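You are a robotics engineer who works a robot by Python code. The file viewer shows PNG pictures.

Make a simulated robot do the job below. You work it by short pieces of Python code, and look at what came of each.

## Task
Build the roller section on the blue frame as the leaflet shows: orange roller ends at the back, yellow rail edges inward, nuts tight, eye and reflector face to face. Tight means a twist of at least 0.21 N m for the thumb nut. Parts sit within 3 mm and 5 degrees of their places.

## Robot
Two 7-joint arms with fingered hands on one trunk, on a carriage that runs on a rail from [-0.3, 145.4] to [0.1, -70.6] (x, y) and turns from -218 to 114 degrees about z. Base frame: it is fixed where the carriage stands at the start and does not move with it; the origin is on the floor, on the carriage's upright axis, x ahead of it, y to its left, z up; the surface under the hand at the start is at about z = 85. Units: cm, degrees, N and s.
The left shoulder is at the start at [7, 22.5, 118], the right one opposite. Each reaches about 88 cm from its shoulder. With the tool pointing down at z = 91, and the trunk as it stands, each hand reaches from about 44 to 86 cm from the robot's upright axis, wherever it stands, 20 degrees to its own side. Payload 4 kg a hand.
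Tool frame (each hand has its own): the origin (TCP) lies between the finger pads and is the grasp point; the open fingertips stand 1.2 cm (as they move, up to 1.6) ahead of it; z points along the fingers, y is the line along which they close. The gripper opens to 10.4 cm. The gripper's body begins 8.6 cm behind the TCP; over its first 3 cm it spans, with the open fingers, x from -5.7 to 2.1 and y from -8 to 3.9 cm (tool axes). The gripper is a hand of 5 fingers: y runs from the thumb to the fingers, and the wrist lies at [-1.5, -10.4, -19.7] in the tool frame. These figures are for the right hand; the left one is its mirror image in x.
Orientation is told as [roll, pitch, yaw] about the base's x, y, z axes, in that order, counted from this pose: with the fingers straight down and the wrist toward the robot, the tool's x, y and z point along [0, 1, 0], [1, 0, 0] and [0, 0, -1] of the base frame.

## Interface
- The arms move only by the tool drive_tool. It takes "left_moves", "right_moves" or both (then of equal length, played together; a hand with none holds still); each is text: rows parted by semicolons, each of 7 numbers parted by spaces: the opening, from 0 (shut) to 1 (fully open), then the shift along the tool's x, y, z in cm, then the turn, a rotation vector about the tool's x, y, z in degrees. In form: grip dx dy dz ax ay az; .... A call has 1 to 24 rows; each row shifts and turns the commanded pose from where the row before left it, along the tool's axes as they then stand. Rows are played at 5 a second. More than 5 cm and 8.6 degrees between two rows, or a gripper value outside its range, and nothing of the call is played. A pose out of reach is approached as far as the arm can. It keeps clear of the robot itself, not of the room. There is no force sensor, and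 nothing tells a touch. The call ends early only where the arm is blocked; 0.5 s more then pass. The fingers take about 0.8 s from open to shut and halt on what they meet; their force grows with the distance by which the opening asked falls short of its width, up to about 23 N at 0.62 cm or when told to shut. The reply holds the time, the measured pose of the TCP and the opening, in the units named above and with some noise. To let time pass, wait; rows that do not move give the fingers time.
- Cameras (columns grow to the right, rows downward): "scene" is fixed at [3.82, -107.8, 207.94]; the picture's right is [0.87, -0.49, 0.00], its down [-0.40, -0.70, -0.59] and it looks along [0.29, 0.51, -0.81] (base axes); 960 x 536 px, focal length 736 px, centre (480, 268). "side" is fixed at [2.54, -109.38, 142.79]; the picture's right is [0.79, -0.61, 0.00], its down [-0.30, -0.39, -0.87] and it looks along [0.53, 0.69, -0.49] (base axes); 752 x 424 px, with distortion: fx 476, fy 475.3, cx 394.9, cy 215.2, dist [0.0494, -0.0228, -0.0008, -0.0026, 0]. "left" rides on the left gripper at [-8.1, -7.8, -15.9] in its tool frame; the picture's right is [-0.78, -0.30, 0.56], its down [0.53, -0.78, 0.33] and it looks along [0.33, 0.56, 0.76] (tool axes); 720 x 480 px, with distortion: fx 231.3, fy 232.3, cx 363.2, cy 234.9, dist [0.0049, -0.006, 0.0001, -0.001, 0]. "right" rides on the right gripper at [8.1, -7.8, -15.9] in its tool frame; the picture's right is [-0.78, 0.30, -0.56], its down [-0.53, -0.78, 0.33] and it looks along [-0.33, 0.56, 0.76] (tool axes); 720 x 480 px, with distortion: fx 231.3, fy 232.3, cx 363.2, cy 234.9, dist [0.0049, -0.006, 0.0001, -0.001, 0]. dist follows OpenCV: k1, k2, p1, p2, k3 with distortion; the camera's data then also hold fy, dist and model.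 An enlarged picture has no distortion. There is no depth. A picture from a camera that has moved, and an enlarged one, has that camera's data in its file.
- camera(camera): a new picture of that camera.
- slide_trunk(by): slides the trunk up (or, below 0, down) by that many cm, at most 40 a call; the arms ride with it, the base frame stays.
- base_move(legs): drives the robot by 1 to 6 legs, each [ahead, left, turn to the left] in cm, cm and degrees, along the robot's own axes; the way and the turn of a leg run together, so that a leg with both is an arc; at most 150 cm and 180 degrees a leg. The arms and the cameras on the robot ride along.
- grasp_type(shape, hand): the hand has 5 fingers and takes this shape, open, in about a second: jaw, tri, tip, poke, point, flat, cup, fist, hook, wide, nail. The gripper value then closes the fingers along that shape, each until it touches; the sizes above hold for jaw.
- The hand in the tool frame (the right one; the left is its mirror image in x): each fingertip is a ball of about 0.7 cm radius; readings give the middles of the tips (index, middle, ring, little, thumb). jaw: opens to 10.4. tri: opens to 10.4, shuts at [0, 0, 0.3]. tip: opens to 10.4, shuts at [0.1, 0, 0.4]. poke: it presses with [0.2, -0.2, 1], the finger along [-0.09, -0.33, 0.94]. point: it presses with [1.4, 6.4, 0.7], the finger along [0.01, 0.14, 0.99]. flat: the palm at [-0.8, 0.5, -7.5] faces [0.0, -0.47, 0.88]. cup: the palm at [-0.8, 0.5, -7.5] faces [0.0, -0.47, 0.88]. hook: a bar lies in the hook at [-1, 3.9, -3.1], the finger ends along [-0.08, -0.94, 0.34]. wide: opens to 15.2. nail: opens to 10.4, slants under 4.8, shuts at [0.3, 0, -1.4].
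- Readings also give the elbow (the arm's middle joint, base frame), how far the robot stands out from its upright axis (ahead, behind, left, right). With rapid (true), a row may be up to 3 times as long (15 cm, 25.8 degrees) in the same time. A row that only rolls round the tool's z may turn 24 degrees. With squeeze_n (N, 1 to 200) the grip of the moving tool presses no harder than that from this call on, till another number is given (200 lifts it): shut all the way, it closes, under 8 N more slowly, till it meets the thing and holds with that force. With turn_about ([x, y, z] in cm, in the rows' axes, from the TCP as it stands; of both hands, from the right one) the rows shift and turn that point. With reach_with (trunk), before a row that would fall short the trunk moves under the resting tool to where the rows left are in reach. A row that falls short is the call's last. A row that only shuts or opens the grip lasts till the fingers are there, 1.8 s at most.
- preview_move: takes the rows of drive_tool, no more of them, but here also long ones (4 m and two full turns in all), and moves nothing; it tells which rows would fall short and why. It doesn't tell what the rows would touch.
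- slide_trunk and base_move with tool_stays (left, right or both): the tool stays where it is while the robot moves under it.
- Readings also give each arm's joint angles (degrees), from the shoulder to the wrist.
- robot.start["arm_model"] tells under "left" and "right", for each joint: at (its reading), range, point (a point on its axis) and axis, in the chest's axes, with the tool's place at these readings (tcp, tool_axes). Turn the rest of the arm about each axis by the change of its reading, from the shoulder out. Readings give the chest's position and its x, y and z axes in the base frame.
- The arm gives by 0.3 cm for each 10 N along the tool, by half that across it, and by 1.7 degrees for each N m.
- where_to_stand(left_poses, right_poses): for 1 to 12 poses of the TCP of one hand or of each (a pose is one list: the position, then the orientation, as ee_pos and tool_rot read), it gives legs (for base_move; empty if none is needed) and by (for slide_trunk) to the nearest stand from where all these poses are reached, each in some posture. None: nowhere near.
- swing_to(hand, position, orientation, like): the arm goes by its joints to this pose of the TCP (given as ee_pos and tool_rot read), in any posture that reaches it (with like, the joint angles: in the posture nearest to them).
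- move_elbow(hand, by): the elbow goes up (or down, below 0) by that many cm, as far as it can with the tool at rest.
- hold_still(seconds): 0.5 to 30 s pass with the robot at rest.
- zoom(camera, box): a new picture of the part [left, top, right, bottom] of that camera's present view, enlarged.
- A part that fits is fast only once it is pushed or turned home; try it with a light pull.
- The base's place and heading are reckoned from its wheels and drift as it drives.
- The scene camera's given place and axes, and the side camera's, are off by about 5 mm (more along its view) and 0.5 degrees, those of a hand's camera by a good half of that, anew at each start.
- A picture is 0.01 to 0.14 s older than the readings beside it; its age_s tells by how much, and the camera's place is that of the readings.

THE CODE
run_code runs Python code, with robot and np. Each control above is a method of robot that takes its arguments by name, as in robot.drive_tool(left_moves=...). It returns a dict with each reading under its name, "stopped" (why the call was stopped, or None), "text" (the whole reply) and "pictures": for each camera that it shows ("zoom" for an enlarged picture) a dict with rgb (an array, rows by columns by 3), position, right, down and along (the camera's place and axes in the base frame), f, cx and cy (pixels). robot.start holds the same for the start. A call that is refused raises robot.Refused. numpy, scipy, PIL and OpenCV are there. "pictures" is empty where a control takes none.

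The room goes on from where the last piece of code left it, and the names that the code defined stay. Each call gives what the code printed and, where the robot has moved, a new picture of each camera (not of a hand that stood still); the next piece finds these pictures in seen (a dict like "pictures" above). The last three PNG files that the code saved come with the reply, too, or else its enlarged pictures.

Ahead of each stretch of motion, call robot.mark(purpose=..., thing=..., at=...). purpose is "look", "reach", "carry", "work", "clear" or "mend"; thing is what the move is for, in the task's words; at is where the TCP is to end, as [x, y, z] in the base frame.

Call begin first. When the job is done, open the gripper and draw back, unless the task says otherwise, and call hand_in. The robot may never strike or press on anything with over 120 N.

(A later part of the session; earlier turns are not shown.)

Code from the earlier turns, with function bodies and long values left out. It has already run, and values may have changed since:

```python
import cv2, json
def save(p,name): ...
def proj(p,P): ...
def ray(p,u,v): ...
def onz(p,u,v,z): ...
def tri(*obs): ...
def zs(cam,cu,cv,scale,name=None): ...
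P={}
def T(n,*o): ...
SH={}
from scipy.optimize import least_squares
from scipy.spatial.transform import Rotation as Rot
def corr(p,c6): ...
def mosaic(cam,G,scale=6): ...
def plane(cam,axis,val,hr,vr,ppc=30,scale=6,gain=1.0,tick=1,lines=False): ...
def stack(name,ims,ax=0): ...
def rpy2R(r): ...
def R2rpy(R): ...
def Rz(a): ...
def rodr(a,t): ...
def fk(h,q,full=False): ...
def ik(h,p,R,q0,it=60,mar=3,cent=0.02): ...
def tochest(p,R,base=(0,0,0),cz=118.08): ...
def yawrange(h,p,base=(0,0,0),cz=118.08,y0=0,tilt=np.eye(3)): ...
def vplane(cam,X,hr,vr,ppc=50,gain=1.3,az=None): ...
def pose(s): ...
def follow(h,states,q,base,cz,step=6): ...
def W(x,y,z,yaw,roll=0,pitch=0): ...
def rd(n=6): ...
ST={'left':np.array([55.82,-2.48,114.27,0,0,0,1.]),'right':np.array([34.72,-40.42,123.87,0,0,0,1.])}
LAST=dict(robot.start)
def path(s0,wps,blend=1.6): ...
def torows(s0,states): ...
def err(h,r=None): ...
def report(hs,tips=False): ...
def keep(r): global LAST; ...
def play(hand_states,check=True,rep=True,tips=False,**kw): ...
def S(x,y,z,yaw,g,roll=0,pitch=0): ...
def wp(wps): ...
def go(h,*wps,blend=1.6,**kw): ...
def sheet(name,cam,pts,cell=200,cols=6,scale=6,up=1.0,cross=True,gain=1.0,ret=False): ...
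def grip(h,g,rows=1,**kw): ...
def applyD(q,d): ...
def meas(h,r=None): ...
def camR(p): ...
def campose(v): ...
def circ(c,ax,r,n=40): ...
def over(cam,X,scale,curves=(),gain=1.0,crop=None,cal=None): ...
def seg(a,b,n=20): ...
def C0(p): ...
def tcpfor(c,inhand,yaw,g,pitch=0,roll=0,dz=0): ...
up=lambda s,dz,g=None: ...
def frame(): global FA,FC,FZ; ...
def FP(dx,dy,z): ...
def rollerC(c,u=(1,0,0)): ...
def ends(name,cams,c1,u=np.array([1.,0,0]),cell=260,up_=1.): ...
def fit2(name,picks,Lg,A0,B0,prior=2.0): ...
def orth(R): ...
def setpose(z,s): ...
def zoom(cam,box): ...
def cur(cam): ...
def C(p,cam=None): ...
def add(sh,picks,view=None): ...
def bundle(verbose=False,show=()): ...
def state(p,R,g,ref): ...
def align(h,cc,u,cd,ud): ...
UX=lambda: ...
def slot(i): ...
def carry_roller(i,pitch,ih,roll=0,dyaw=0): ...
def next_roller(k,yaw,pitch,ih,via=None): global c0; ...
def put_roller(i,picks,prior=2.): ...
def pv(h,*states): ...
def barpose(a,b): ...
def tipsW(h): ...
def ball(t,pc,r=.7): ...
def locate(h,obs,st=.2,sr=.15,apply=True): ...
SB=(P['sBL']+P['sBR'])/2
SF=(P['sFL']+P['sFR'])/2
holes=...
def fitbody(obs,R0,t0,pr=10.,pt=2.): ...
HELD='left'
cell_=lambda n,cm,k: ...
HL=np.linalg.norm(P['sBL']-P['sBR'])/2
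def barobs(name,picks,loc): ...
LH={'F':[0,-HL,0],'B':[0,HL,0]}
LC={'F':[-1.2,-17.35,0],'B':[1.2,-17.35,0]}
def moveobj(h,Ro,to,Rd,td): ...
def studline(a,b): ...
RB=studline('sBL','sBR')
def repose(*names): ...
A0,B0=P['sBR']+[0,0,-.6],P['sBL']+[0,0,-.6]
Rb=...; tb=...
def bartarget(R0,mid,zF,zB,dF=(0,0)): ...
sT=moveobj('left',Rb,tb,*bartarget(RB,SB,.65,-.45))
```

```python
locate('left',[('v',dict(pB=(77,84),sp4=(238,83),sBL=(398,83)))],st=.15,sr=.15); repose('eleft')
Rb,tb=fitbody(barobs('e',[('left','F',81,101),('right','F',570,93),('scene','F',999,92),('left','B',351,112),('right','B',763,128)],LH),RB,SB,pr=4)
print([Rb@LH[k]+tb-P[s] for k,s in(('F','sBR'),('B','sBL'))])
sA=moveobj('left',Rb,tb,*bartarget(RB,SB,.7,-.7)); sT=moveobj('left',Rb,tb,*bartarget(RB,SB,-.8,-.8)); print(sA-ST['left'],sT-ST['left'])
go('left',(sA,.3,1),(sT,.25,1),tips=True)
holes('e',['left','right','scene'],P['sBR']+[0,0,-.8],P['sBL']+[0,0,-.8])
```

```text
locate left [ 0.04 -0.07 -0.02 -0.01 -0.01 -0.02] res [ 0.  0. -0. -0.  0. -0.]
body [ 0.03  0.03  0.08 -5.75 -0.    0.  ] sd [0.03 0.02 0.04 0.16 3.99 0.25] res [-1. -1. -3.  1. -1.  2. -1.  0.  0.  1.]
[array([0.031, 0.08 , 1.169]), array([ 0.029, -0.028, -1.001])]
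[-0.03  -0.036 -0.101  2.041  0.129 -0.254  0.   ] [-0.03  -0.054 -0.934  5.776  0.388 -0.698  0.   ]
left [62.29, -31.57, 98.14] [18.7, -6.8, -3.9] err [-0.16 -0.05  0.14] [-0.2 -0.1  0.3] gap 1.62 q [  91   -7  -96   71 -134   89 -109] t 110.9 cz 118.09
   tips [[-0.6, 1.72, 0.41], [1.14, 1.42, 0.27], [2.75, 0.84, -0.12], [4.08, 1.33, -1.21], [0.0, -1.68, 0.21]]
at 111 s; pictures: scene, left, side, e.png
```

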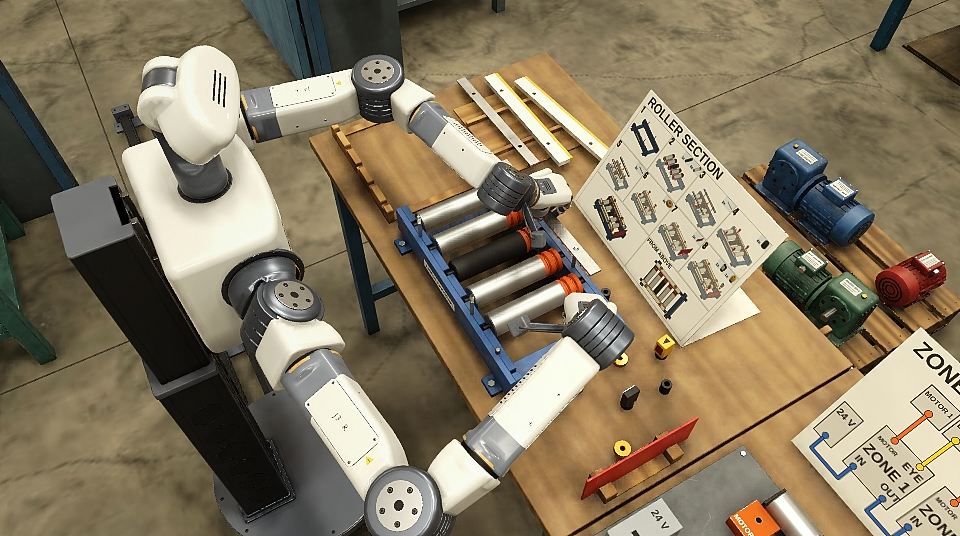

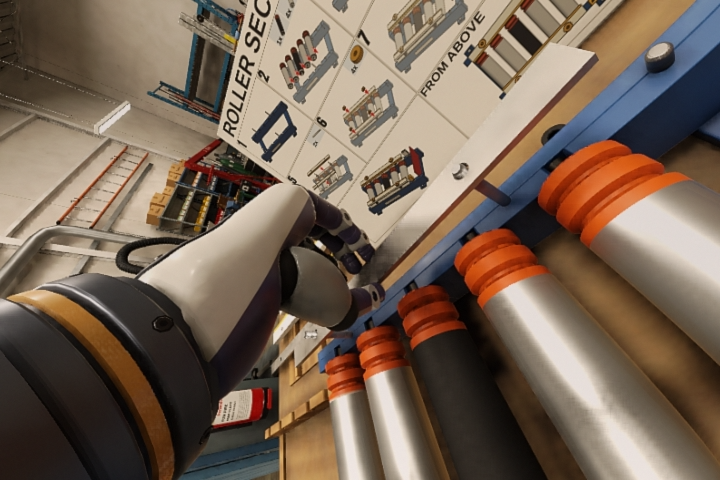

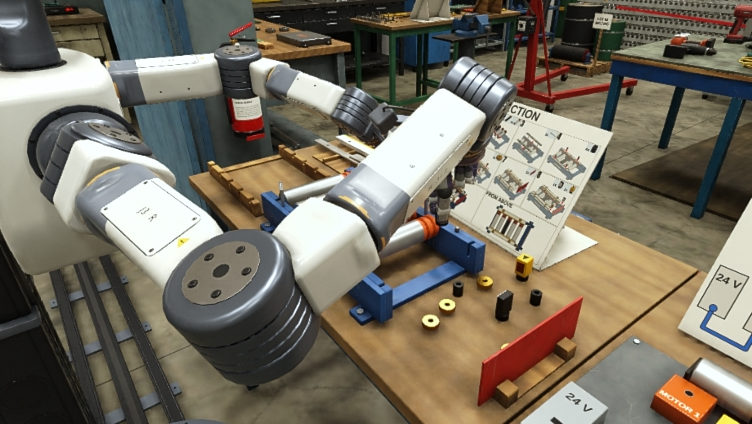

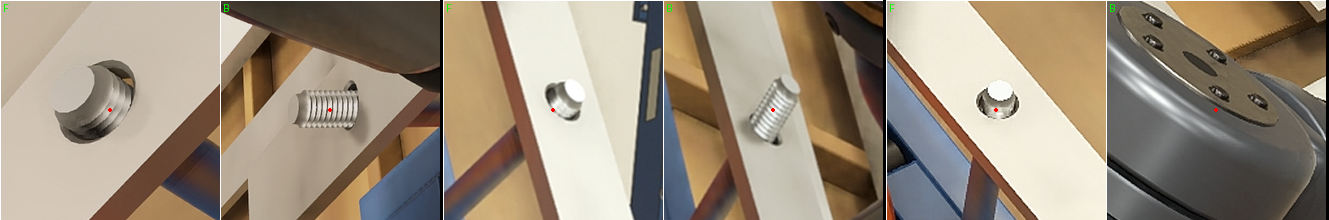

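```python
robot.mark(purpose='carry',thing='keeper bar',at=[62.4,-31.5,95.4])
s=up(ST['left'],-2.65); s[3]+=2
go('left',(s,.6,1),tips=True)
holes('e',['left','right','scene'],P['sBR']+[0,0,-3.45],P['sBL']+[0,0,-3.45])
```

```text
left [62.38, -31.42, 95.44] [20.9, -6.7, -4.1] err [-0.07  0.1   0.09] [0.  0.  0.1] gap 1.64 q [  90   -8  -98   69 -135   89 -109] t 112.6 cz 118.1
   tips [[-0.6, 1.72, 0.41], [1.14, 1.42, 0.27], [2.75, 0.84, -0.12], [4.08, 1.33, -1.21], [-0.05, -1.58, 0.26]]
at 113 s; pictures: scene, left, side, e.png
```

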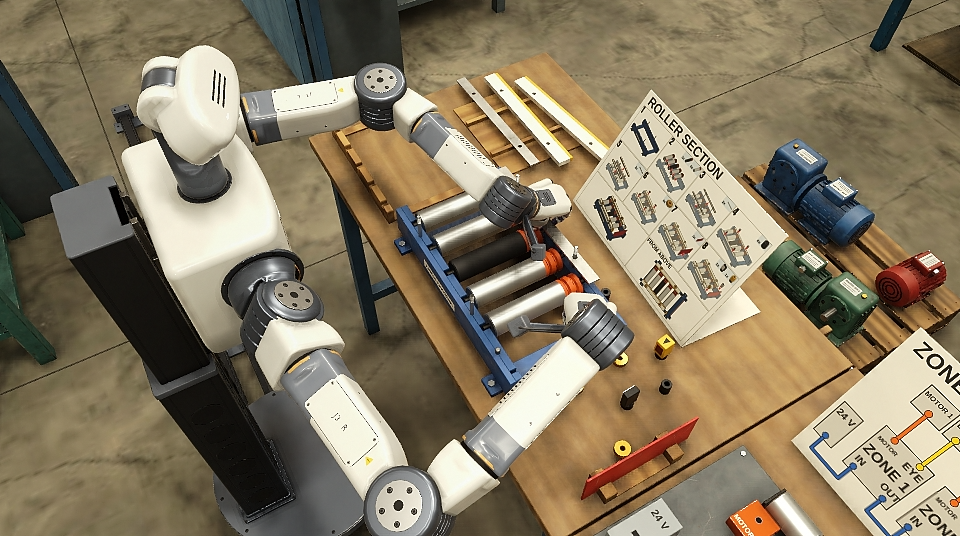

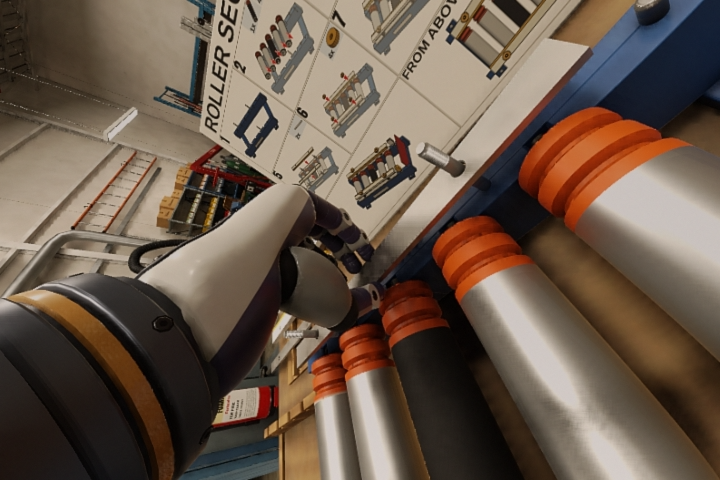

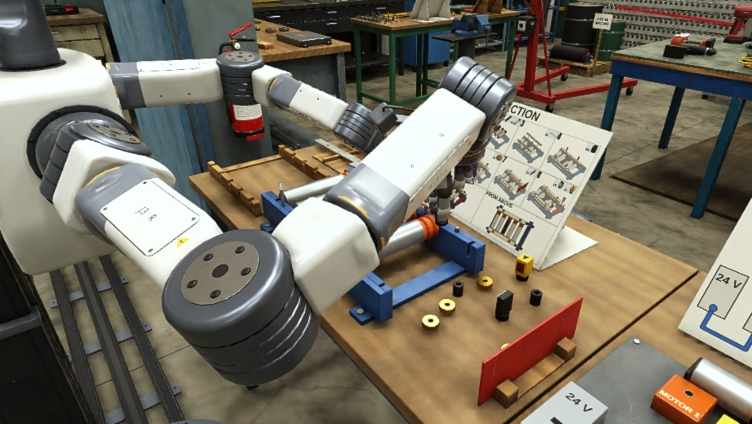

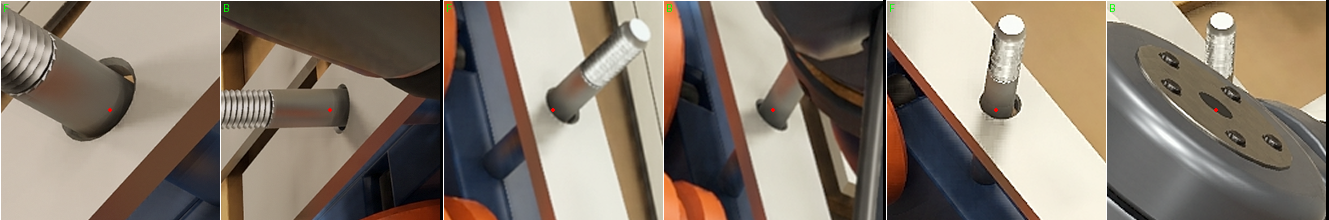

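```python
robot.mark(purpose='clear',thing='keeper bar',at=[63,-29,103])
grip('left',.32,rep=False); s0=ST['left'].copy()
go('left',(up(s0,3),2),(S(64,-27,103,-361,.5,8,-3),3.5),rep=False)
c0,ya=barpose('b2a','b2b'); s1=tcpfor(c0,[0,0,-.1],-360+ya,.27)
robot.mark(purpose='reach',thing='second keeper bar',at=list(s1[:3]))
keep(robot.grasp_type(shape='tri',hand='left')); ST['left'][6]=1
go('left',(S(71,2,100,-360,.35),4.5),(up(s1,6),4),(up(s1,2.5),2),tips=True)
sheet('v','left',['b2a','b2b','r1a','r2a','sBL'],cols=8,up=.8,cell=160)
stack('o1',[over('scene',SB-[0,0,5],4.5),over('right',SB-[0,0,5],3)],1)
```

```text
left [73.41, 7.54, 89.78] [0.1, 0.0, 0.1] err [0.04 0.06 0.05] [0.1 0.  0.1] gap 2.61 q [  78   41  -84   68 -118   53 -145] t 119.5 cz 118.04
   tips [[-0.93, 2.07, 0.34], [0.88, 2.08, 0.41], [2.53, -0.77, -5.54], [3.71, -0.88, -6.16], [-0.02, -2.23, 0.36]]
at 120 s; pictures: scene, left, side, v.png, o1.png
```

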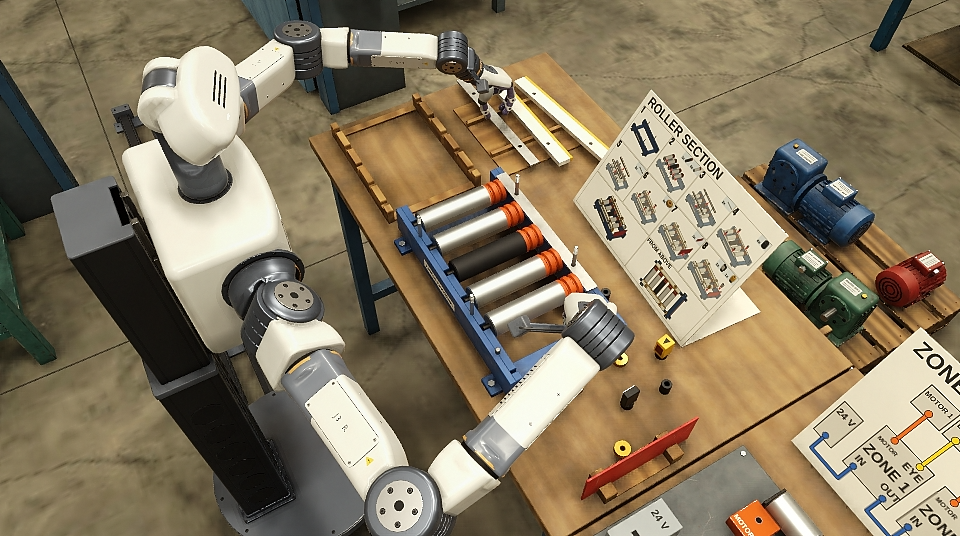

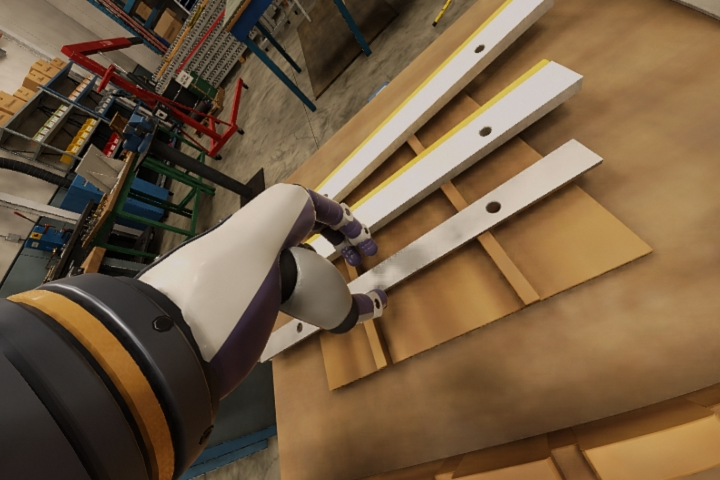

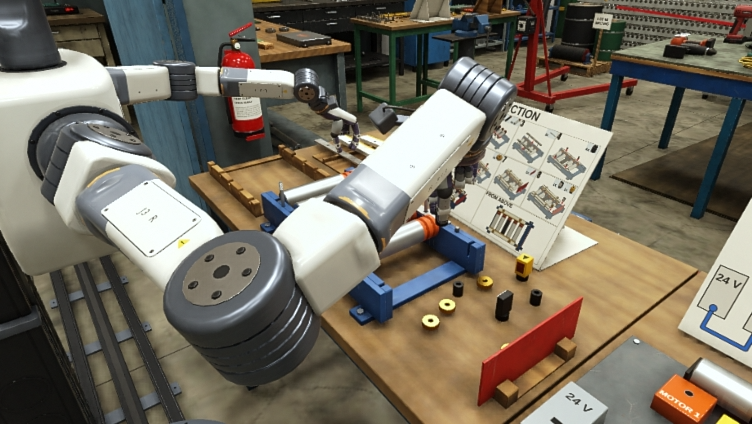

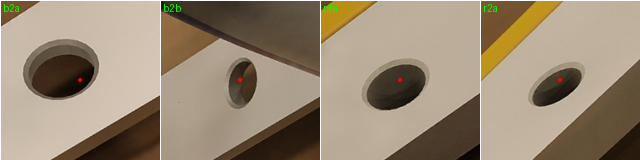

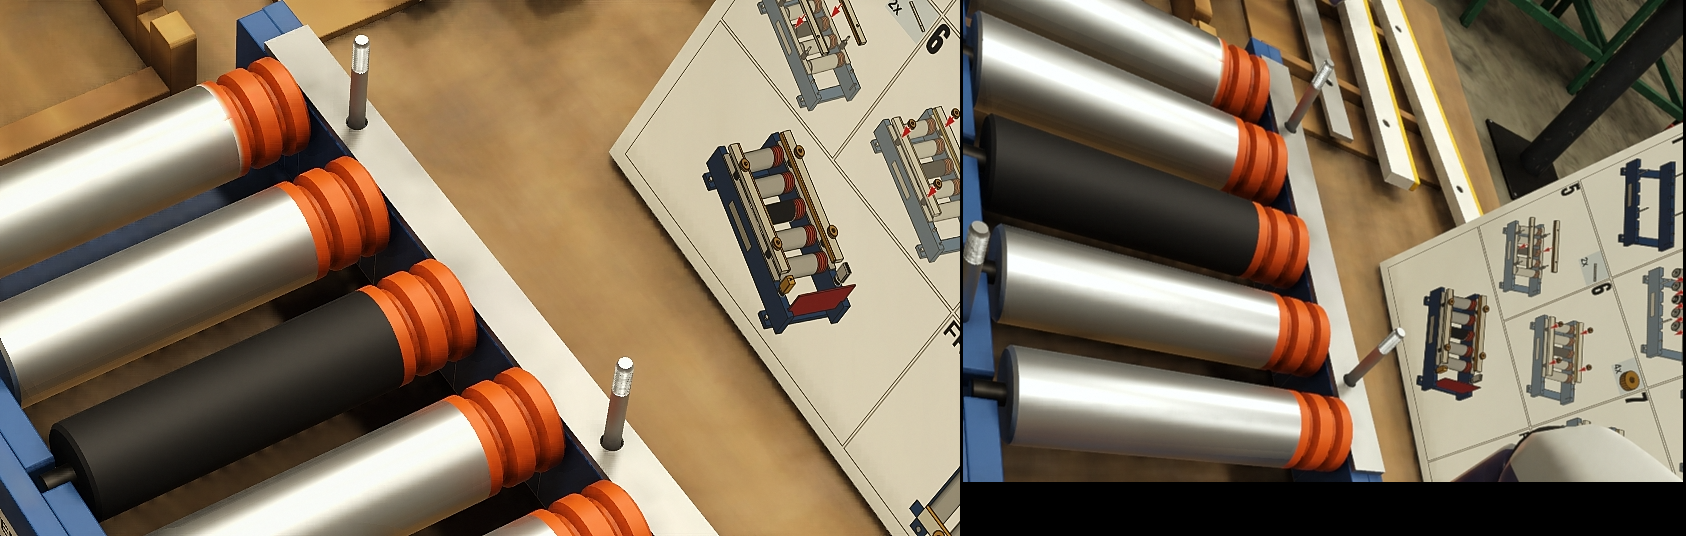

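```python
locate('left',[('v',dict(r1a=(395,87),r2a=(557,84)))],st=.1,sr=.1)
for k,uv in dict(b2a=(61,69),b2b=(241,83)).items():
    X=onz(C(SH['v']['cells'][k]),*uv,P[k][2]); print(k,X-P[k]); P[k+'_']=X
c0,ya=barpose('b2a_','b2b_'); s1=tcpfor(c0,[0,0,-.1],-360+ya,.27); print(s1,np.linalg.norm(P['b2a_']-P['b2b_']))
go('left',(up(s1,1.5),1),(s1,.8),tips=True)
grip('left',0,tips=True)
s0=ST['left'].copy(); sh=tcpfor(SF+[0,0,2.6],[0,0,-.1],-360+FA,0)
robot.mark(purpose='carry',thing='second keeper bar',at=[sh[0],sh[1],95.3])
go('left',(up(s0,1.5),.8),(up(s0,4),2),tips=True)
sheet('v','left',{'F':P['b2a_']+[0,0,4],'B':P['b2b_']+[0,0,4]},up=.8)
```

```text
locate left [ 0.04 -0.11  0.01  0.01  0.02  0.02] res [ 1. -1. -0.  1.]
b2a [ 0.366 -0.004  0.   ]
b2b [-0.037 -0.111  0.   ]
[  73.53     7.421   87.231    0.       0.    -358.892    0.27 ] 21.50638562724421
left [73.45, 7.57, 87.28] [0.2, 0.0, 1.2] err [-0.08  0.15  0.05] [0.2 0.  0.1] gap 2.61 q [  76   40  -84   66 -120   51 -144] t 120.8 cz 118.04
   tips [[-0.93, 2.07, 0.34], [0.88, 2.08, 0.41], [2.53, -0.77, -5.54], [3.71, -0.88, -6.16], [-0.02, -2.23, 0.36]]
left [73.44, 7.58, 87.24] [0.2, 0.0, 1.2] err [-0.09  0.16  0.01] [0.2 0.  0.1] gap 1.63 q [  76   40  -84   66 -120   51 -144] t 122.0 cz 118.04
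   tips [[-0.93, 1.59, 0.41], [0.8, 1.59, 0.4], [2.45, -0.71, -5.93], [3.63, -0.83, -6.55], [0.02, -1.75, 0.27]]
left [73.41, 7.37, 91.26] [0.2, 0.0, 1.2] err [-0.12 -0.05  0.03] [0.2 0.  0.1] gap 1.59 q [  79   41  -84   68 -118   55 -144] t 123.4 cz 118.03
   tips [[-0.93, 1.59, 0.41], [0.84, 1.76, 0.43], [2.5, -0.35, -6.5], [3.74, -0.59, -7.01], [0.02, -1.75, 0.27]]
at 123 s; pictures: scene, left, side, v.png
```

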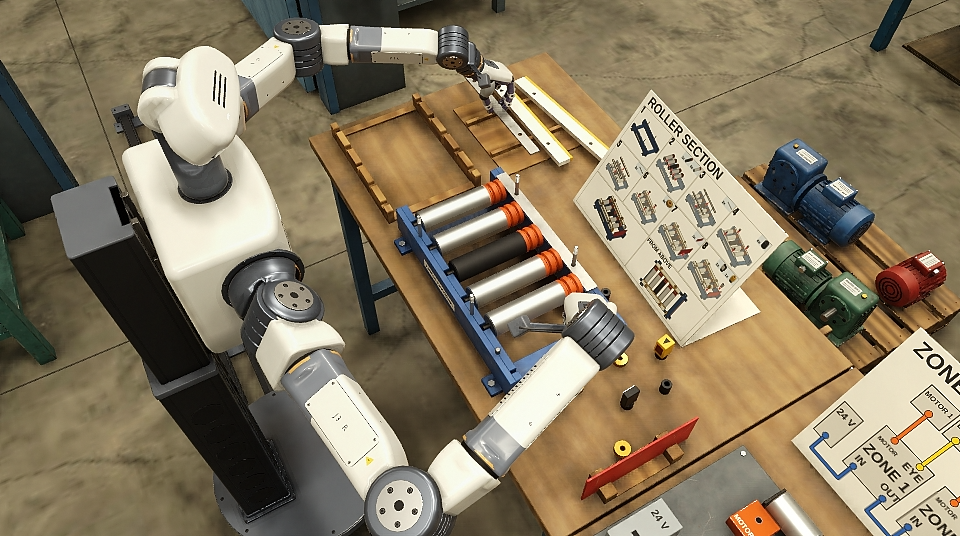

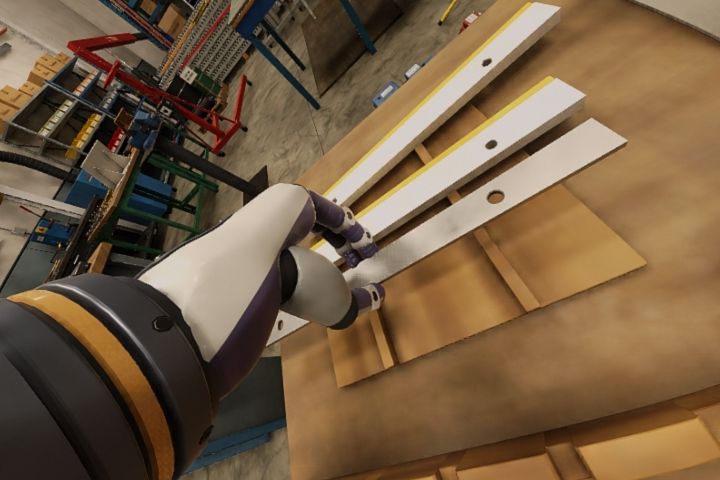

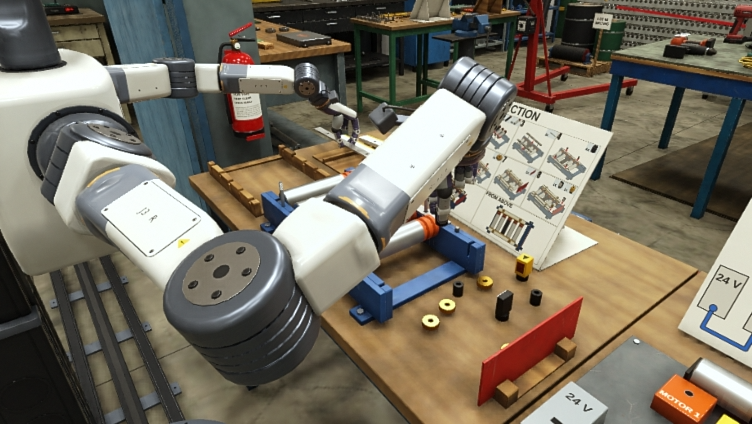

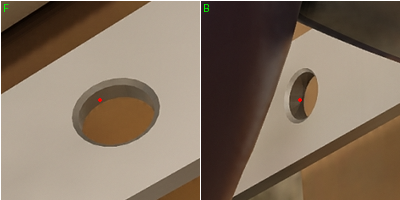

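```python
sh=tcpfor(SF+[0,0,1.8],[0,0,-.1],-360+FA+1.3,0)
go('left',(S(71,5,102.5,-359,0),3.5),(S(sh[0]+2,sh[1]+2,102.7,sh[5],0),4),(sh,1.3),tips=True)
A0,B0=P['sFR']+[0,0,1.8],P['sFL']+[0,0,1.8]
holes('e',['left','right','scene'],A0,B0,ups={'right':.9}); sheet('v','left',['sFR','sBR','pF','pB','boltFR','n1','n2'],cols=8,cell=160,up=.7)
```

```text
left [39.49, -30.79, 100.36] [0.2, 0.0, 1.2] err [-0.13  0.22  0.1 ] [ 0.2  0.  -0.1] gap 1.59 q [  99    2  -93  118 -116  100  -65] t 127.8 cz 118.07
   tips [[-0.93, 1.59, 0.41], [0.84, 1.76, 0.43], [2.5, -0.35, -6.5], [3.74, -0.59, -7.01], [-0.03, -1.65, 0.32]]
at 128 s; pictures: scene, left, side, e.png, v.png
```

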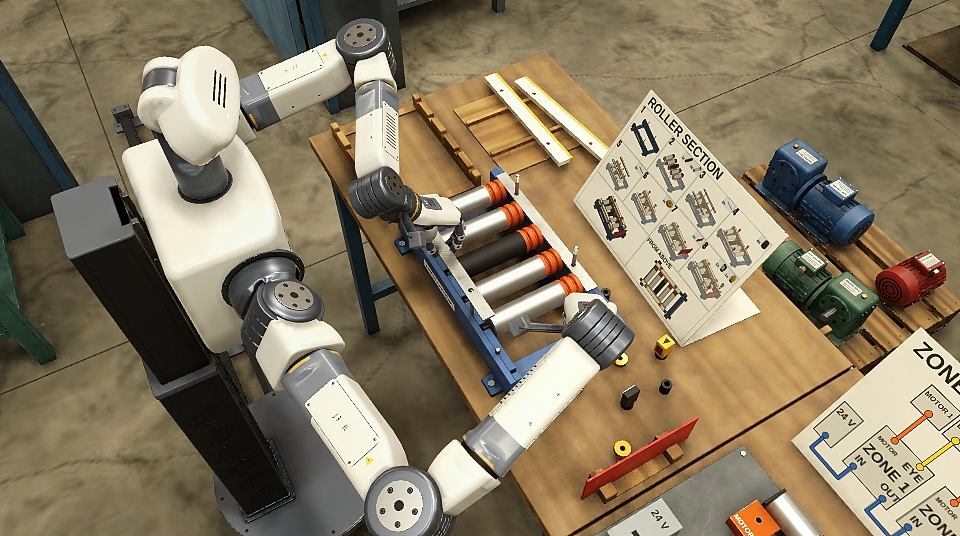

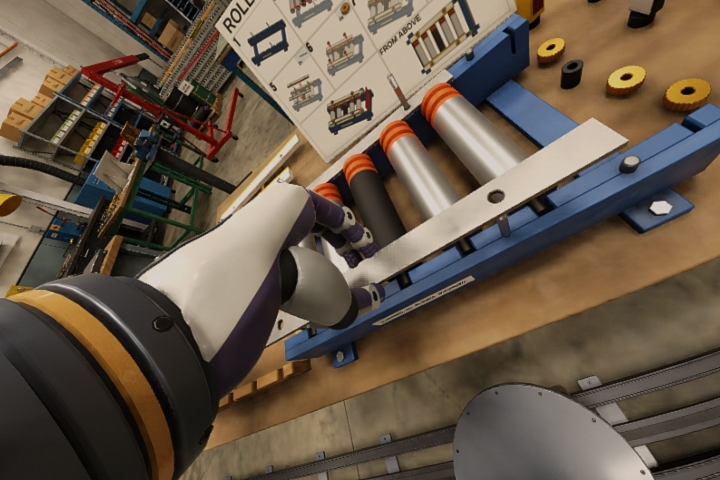

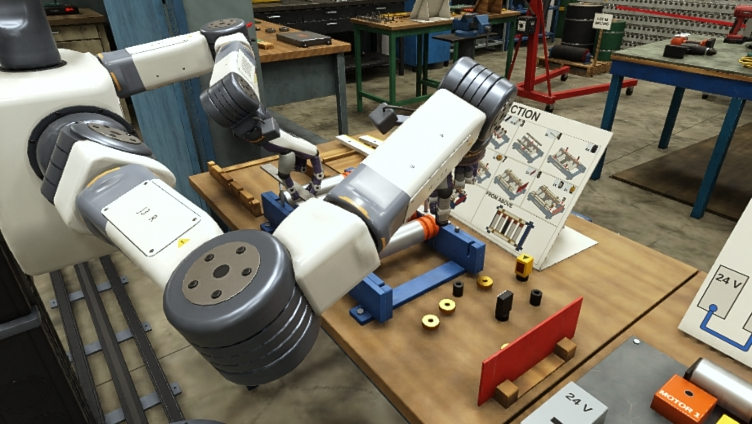

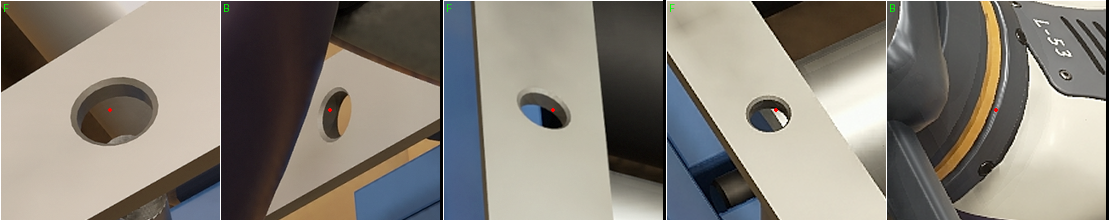

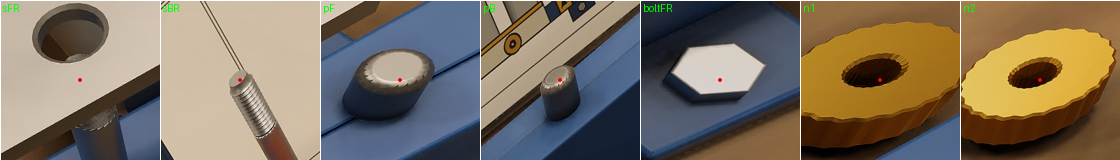

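```python
locate('left',[('v',dict(sBR=(238,79),pF=(394,68),pB=(556,77),boltFR=(719,69),n1=(875,70),n2=(1034,74)))]); repose('eleft')
RF=studline('sFL','sFR')
Rb,tb=fitbody(barobs('e',[('left','F',115,111),('right','F',544,108),('scene','F',769,114),('left','B',336,114)],LH),RF,SF+[0,0,1.8],pr=4)
print([Rb@LH[k]+tb-P[s] for k,s in(('F','sFR'),('B','sFL'))])
sT=moveobj('left',Rb,tb,RF,SF); print(sT-ST['left'])
go('left',(up(sT,1.0),.5,1),(up(sT,-.6),.4),tips=True)
holes('e',['left','right','scene'],P['sFR']+[0,0,-.6],P['sFL']+[0,0,-.6],ups={'right':.9})
```

```text
locate left [-0.16  0.07 -0.    0.15 -0.13 -0.22] res [-0. -1.  1.  0. -0.  0. -1.  0. -0.  1.  1. -1.]
body [-0.22  0.01 -0.07 -0.01  0.    0.03] sd [0.02 0.02 0.03 0.16 4.   0.11] res [-1. -1. -2.  1. -1.  1. -0. -0.]
[array([-0.209,  0.018,  1.72 ]), array([-0.222,  0.01 ,  1.731])]
[ 0.216 -0.014 -1.725  0.011 -0.    -0.034  0.   ]
left [39.7, -30.96, 97.92] [0.2, 0.0, 1.2] err [ 0.03  0.   -0.01] [0.  0.1 0.1] gap 1.59 q [  97    2  -96  117 -119   99  -64] t 129.8 cz 118.06
   tips [[-0.93, 1.59, 0.41], [0.84, 1.76, 0.43], [2.5, -0.35, -6.5], [3.74, -0.59, -7.01], [-0.03, -1.65, 0.32]]
at 130 s; pictures: scene, left, side, e.png
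```

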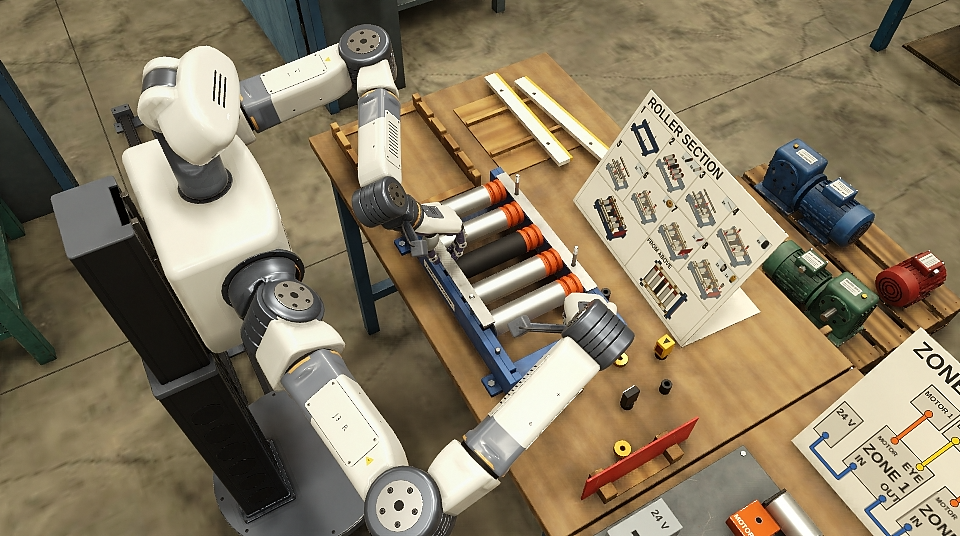

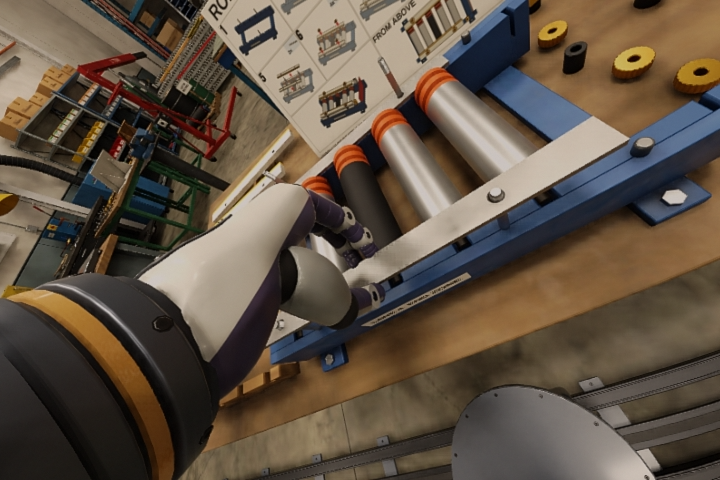

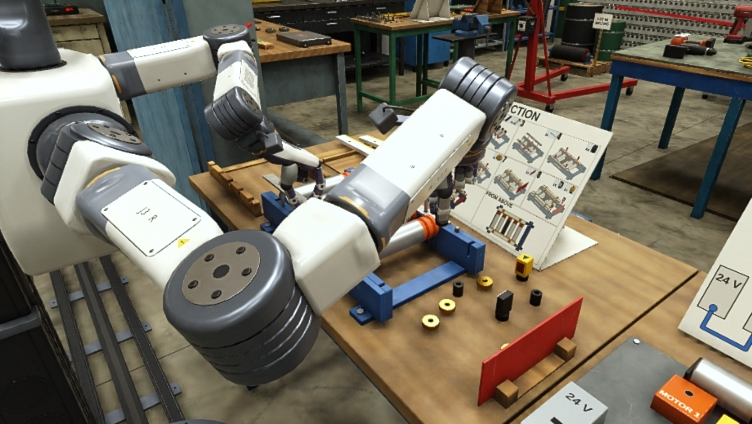

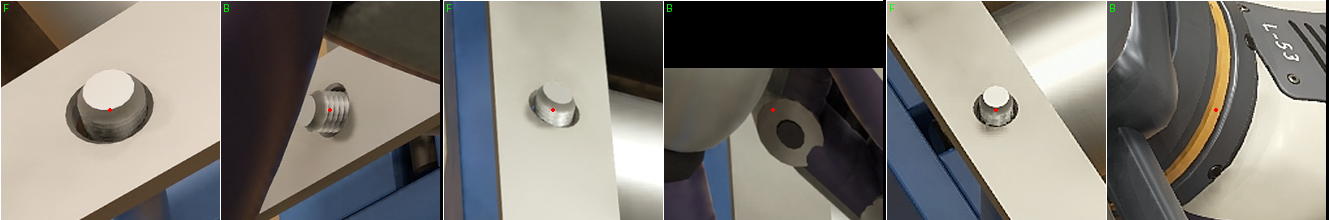

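```python
go('left',(up(ST['left'],-2.6),.7),rep=False)
robot.mark(purpose='clear',thing='second keeper bar',at=[47,1,108])
grip('left',.3,rep=False); s0=ST['left'].copy()
go('left',(up(s0,4),2),(S(41,-28,104,-362,.4),3.5),(S(47,1,108,-398,.5),4))
sheet('vl','left',['sFL','sFR','sBL','sBR','pF','pB','r1a','r2a'],cols=8,cell=160,up=1)
stack('o1',[over('scene',SF-[0,0,5],4),over('right',SF-[0,0,5],2.5)],1)
```

```text
left [47.06, 1.16, 107.98] [-0.3, 0.0, -37.9] err [ 0.06  0.16 -0.02] [-0.2  0.2  0.1] gap 5.07 q [  98   72  -80  123  -88   67 -164] t 136.0 cz 118.06
at 136 s; pictures: scene, left, side, vl.png, o1.png
```

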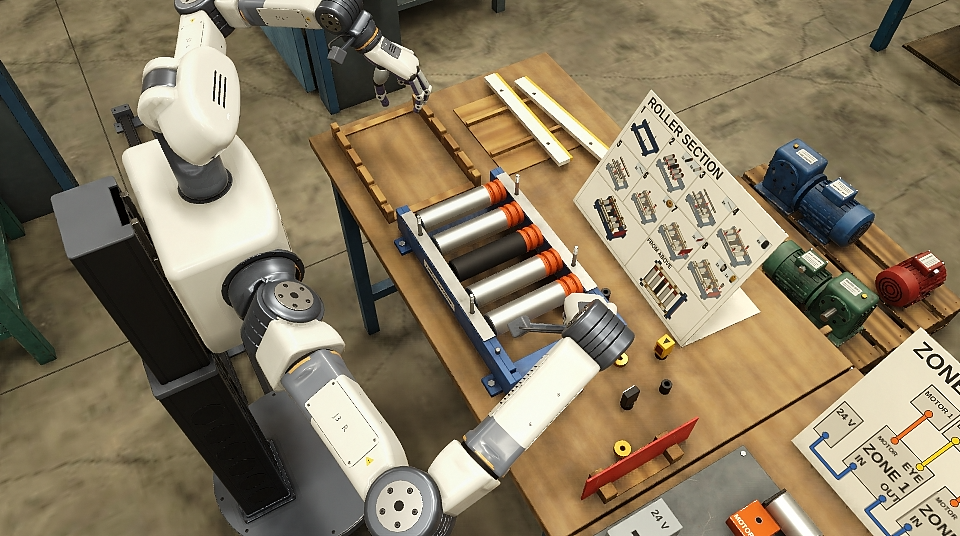

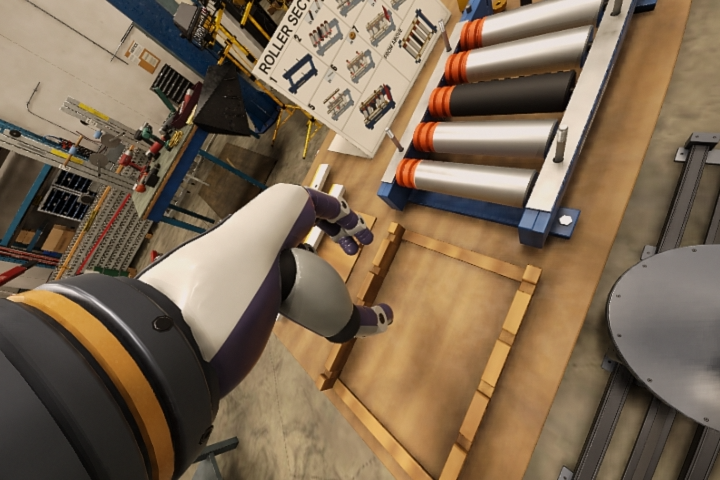

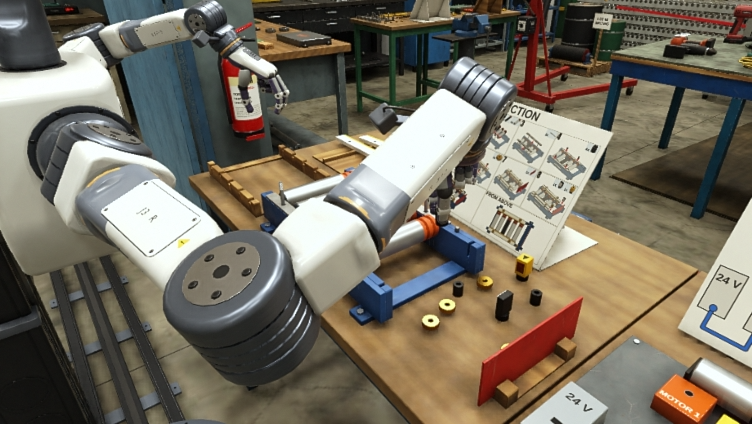

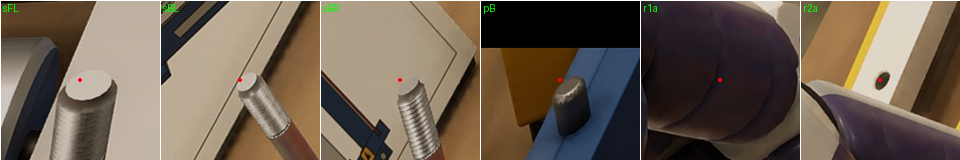

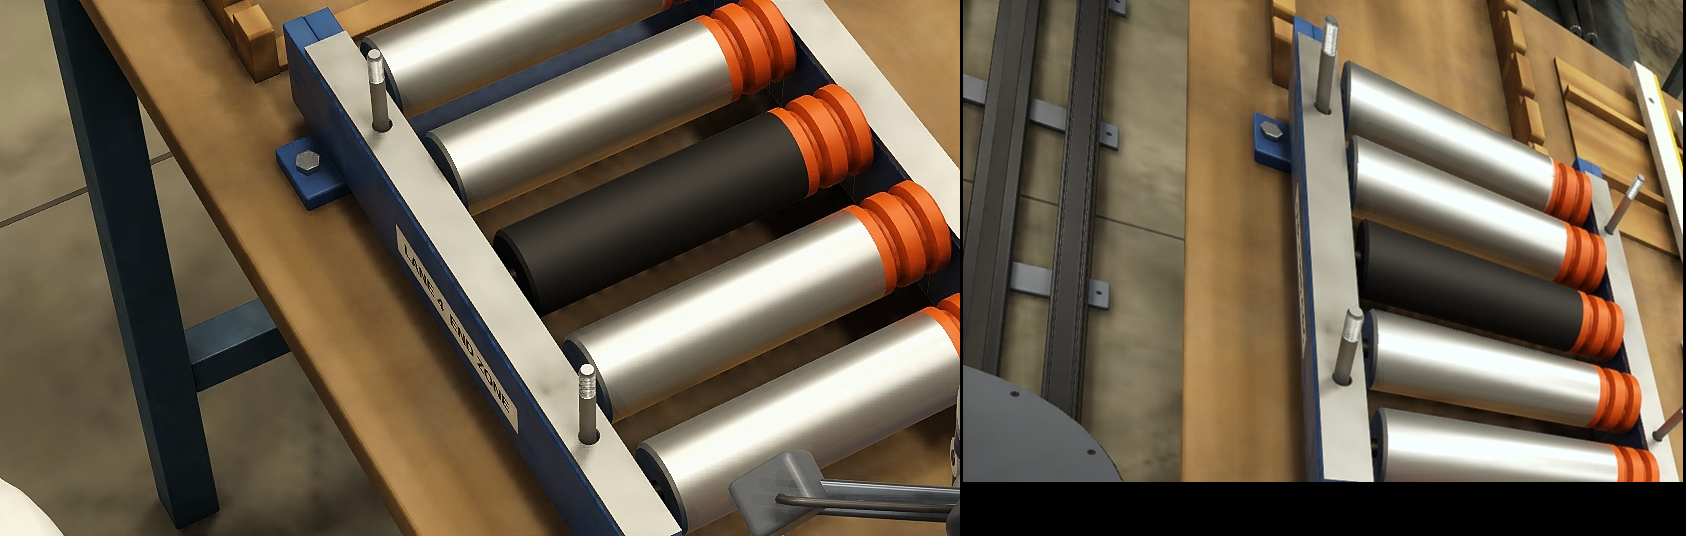

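```python
locate('left',[('vl',dict(sFL=(89,85),sBL=(248,81),sBR=(408,84),pB=(573,83),r2a=(882,80)))])
def cylC(top,ax,r,h,ri=None,pc=None):
    top=np.array(top,float); ax=np.array(ax,float)/np.linalg.norm(ax); cs=[circ(top,ax,r,48),circ(top-h*ax,ax,r,48)]
    if ri: cs.append(circ(top,ax,ri,24))
    return cs
def views(name,X,cams,curves,cell=360,cm_=5.,gain=1.8):
    """same-size crops (about cm_ wide) around X from several cameras, with overlay; cells kept for picks"""
    ims=[];off=0
    for cm in cams:
        pc=C(cur(cm)); d=np.array(X)-pc['position']; zc=d@pc['along']
        up_=cell/cm_/(pc['f']*6/max(zc,1))*min(1,(zc/np.linalg.norm(d))**.5)
        try: im=sheet(name+cm,cm,{'X':X},cell=cell,up=up_,cross=False,gain=gain,ret=True)
        except Exception as ex: continue
        if im.size==0: continue
        c_=SH[name+cm]['cells']['X']; im=im.copy()
        for cv_ in curves:
            for t in proj(C(c_),np.asarray(cv_,float))-.5: cv2.circle(im,(int(round(t[0]*8)),int(round(t[1]*8))),5,(0,255,0),-1,cv2.LINE_AA,3)
        SH[name+cm]['off']=off; c_['cx']+=off; off+=cell+3; ims.append(im); cv2.putText(im,cm,(20,12),0,.4,(255,255,0))
    stack(name,ims,1)
pp,R=pose(ST['right']); top=pp+R@[0,-.15,-.55]
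views('g',top-[0,0,1.2],['right','side','scene','left'],cylC(top,[0,0,1],.975,2.4,.5),cell=440,cm_=4.5,gain=2.2); print(LAST['right_fingertips'])
```

```text
locate left [ 0.07  0.01  0.02 -0.2  -0.02  0.21] res [ 1.  1. -1.  0.  2. -1. -3.  1.  2. -1.]
[[0.81, 1.0, 0.4], [-0.87, 1.16, 0.29], [-2.44, -0.45, -6.59], [-3.75, -0.64, -7.02], [-0.16, -1.63, 0.28]]
at 136 s; pictures: g.png
```

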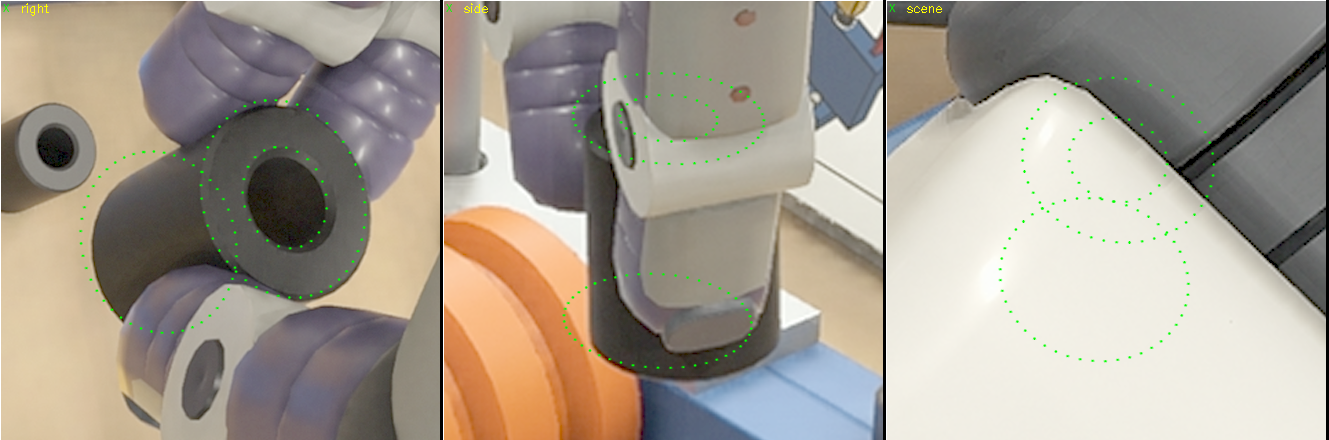

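```python
def fitcyl(name,picks,top0,r,h,ax0=(0,0,1.),pa=5.,pt=.5):
    """picks: (cam,kind,u,v); kind c = top centre, t = top rim, b = bottom rim, s = side"""
    L=[(ray(C(SH[name+cm]['cells']['X']),u,v),k,cm) for cm,k,u,v in picks]
    def mk(x): return np.array(top0)+x[:3],Rot.from_rotvec(np.radians([x[3],x[4],0])).apply(ax0)
    def res(x,raw=False):
        t,a=mk(x); o_=[];sg=[]
        for (o,d),k,cm in L:
            s_=.015 if cm==HELD else .05
            if k=='s': n=np.cross(d,a); n/=np.linalg.norm(n); o_.append(abs((o-t)@n)-r); sg.append(s_)
            elif k=='c':
                v=(t-o)-((t-o)@d)*d; e1=np.cross(d,[0,0,1.]); e1/=np.linalg.norm(e1); o_+=[v@e1,v@np.cross(d,e1)]; sg+=[s_,s_]
            else:
                cs=circ(t-(h if k=='b' else 0)*a,a,r,721); v=(cs-o)-((cs-o)@d)[:,None]*d; dist=np.linalg.norm(v,axis=1).min()
                c_=t-(h if k=='b' else 0)*a; X=o+d*((c_-o)@a)/(d@a); o_.append(dist*np.sign(np.linalg.norm(X-c_)-r)); sg.append(s_)
        return np.array(o_) if raw else np.concatenate([np.array(o_)/sg,x[:3]/pt,x[3:]/pa])
    s=least_squares(res,np.zeros(5),diff_step=None,x_scale=[.1,.1,.1,2,2],jac=lambda x:np.stack([(res(x+e)-res(x-e))/(2*e.sum()) for e in np.diag([.01,.01,.01,.3,.3])],1))
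    sd=np.sqrt(np.diag(np.linalg.inv(s.jac.T@s.jac))); print('cyl',s.x.round(2),'sd',sd.round(2),'res',res(s.x,True).round(2)); return mk(s.x)
HELD='right'
top,ax=fitcyl('g',[('right','c',290,201),('right','t',369,215),('right','t',281,104),('right','t',301,299),('right','b',92,245),('right','b',103,295),('right','s',160,157),('side','s',586,200),('side','s',589,300),('side','s',779,250),('side','s',779,320),('side','b',684,381)],top,.975,2.4)
IH=(R.T@(top-pp),R.T@ax); print(IH)
def holdpose(IH,top,yaw,g):
    """tool state that puts the held part upright with its top centre at top"""
    R0=rpy2R([0,0,yaw]); a=R0@IH[1]; v=np.cross(a,[0,0,1.]); s=np.linalg.norm(v)
    R=Rot.from_rotvec(v/max(s,1e-12)*np.arcsin(s)).as_matrix()@R0
    return state(np.array(top)-R@IH[0],R,g,[0,0,0,0,0,yaw])
sh=holdpose(IH,P['sBL']+[0,0,3.2],40,0); print(sh)
robot.mark(purpose='carry',thing='spacer',at=list(up(sh,-6.3)[:3]))
go('right',(up(sh,2.5),4),(sh,1.5),tips=True)
top=P['sBL']+[0,0,3.2]
views('g',top-[0,0,1.9],['right','left','side','scene'],cylC(top,[0,0,1],.975,2.4,.5)+[[P['sBL']]],cell=400,cm_=5.5,gain=2)
sheet('v','right',['sFL','sBR','sFR','r1a','r2a','r1b','pB'],cols=8,cell=160,up=.7)
```

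```text
cyl [ 0.2  -0.01 -0.21 -2.77 -0.89] sd [0.04 0.01 0.05 0.59 0.72] res [-0.01  0.   -0.01  0.02  0.01 -0.01  0.01  0.    0.02 -0.01  0.03  0.03 -0.  ]
(array([-0.168, -0.046, -0.338]), array([ 0.04 ,  0.029, -0.999]))
[ 62.334 -20.037 101.427   2.311  -1.65   39.967   0.   ]
right [62.39, -19.8, 101.59] [2.5, -1.9, 40.1] err [0.06 0.24 0.16] [ 0.3 -0.1  0.1] gap 1.05 q [ 74  20 -62  87  62 -74  20] t 139.5 cz 118.15
   tips [[0.81, 1.0, 0.4], [-0.92, 1.2, 0.4], [-2.44, -0.45, -6.59], [-3.75, -0.64, -7.02], [-0.16, -1.63, 0.28]]
at 140 s; pictures: scene, right, side, g.png, v.png
```

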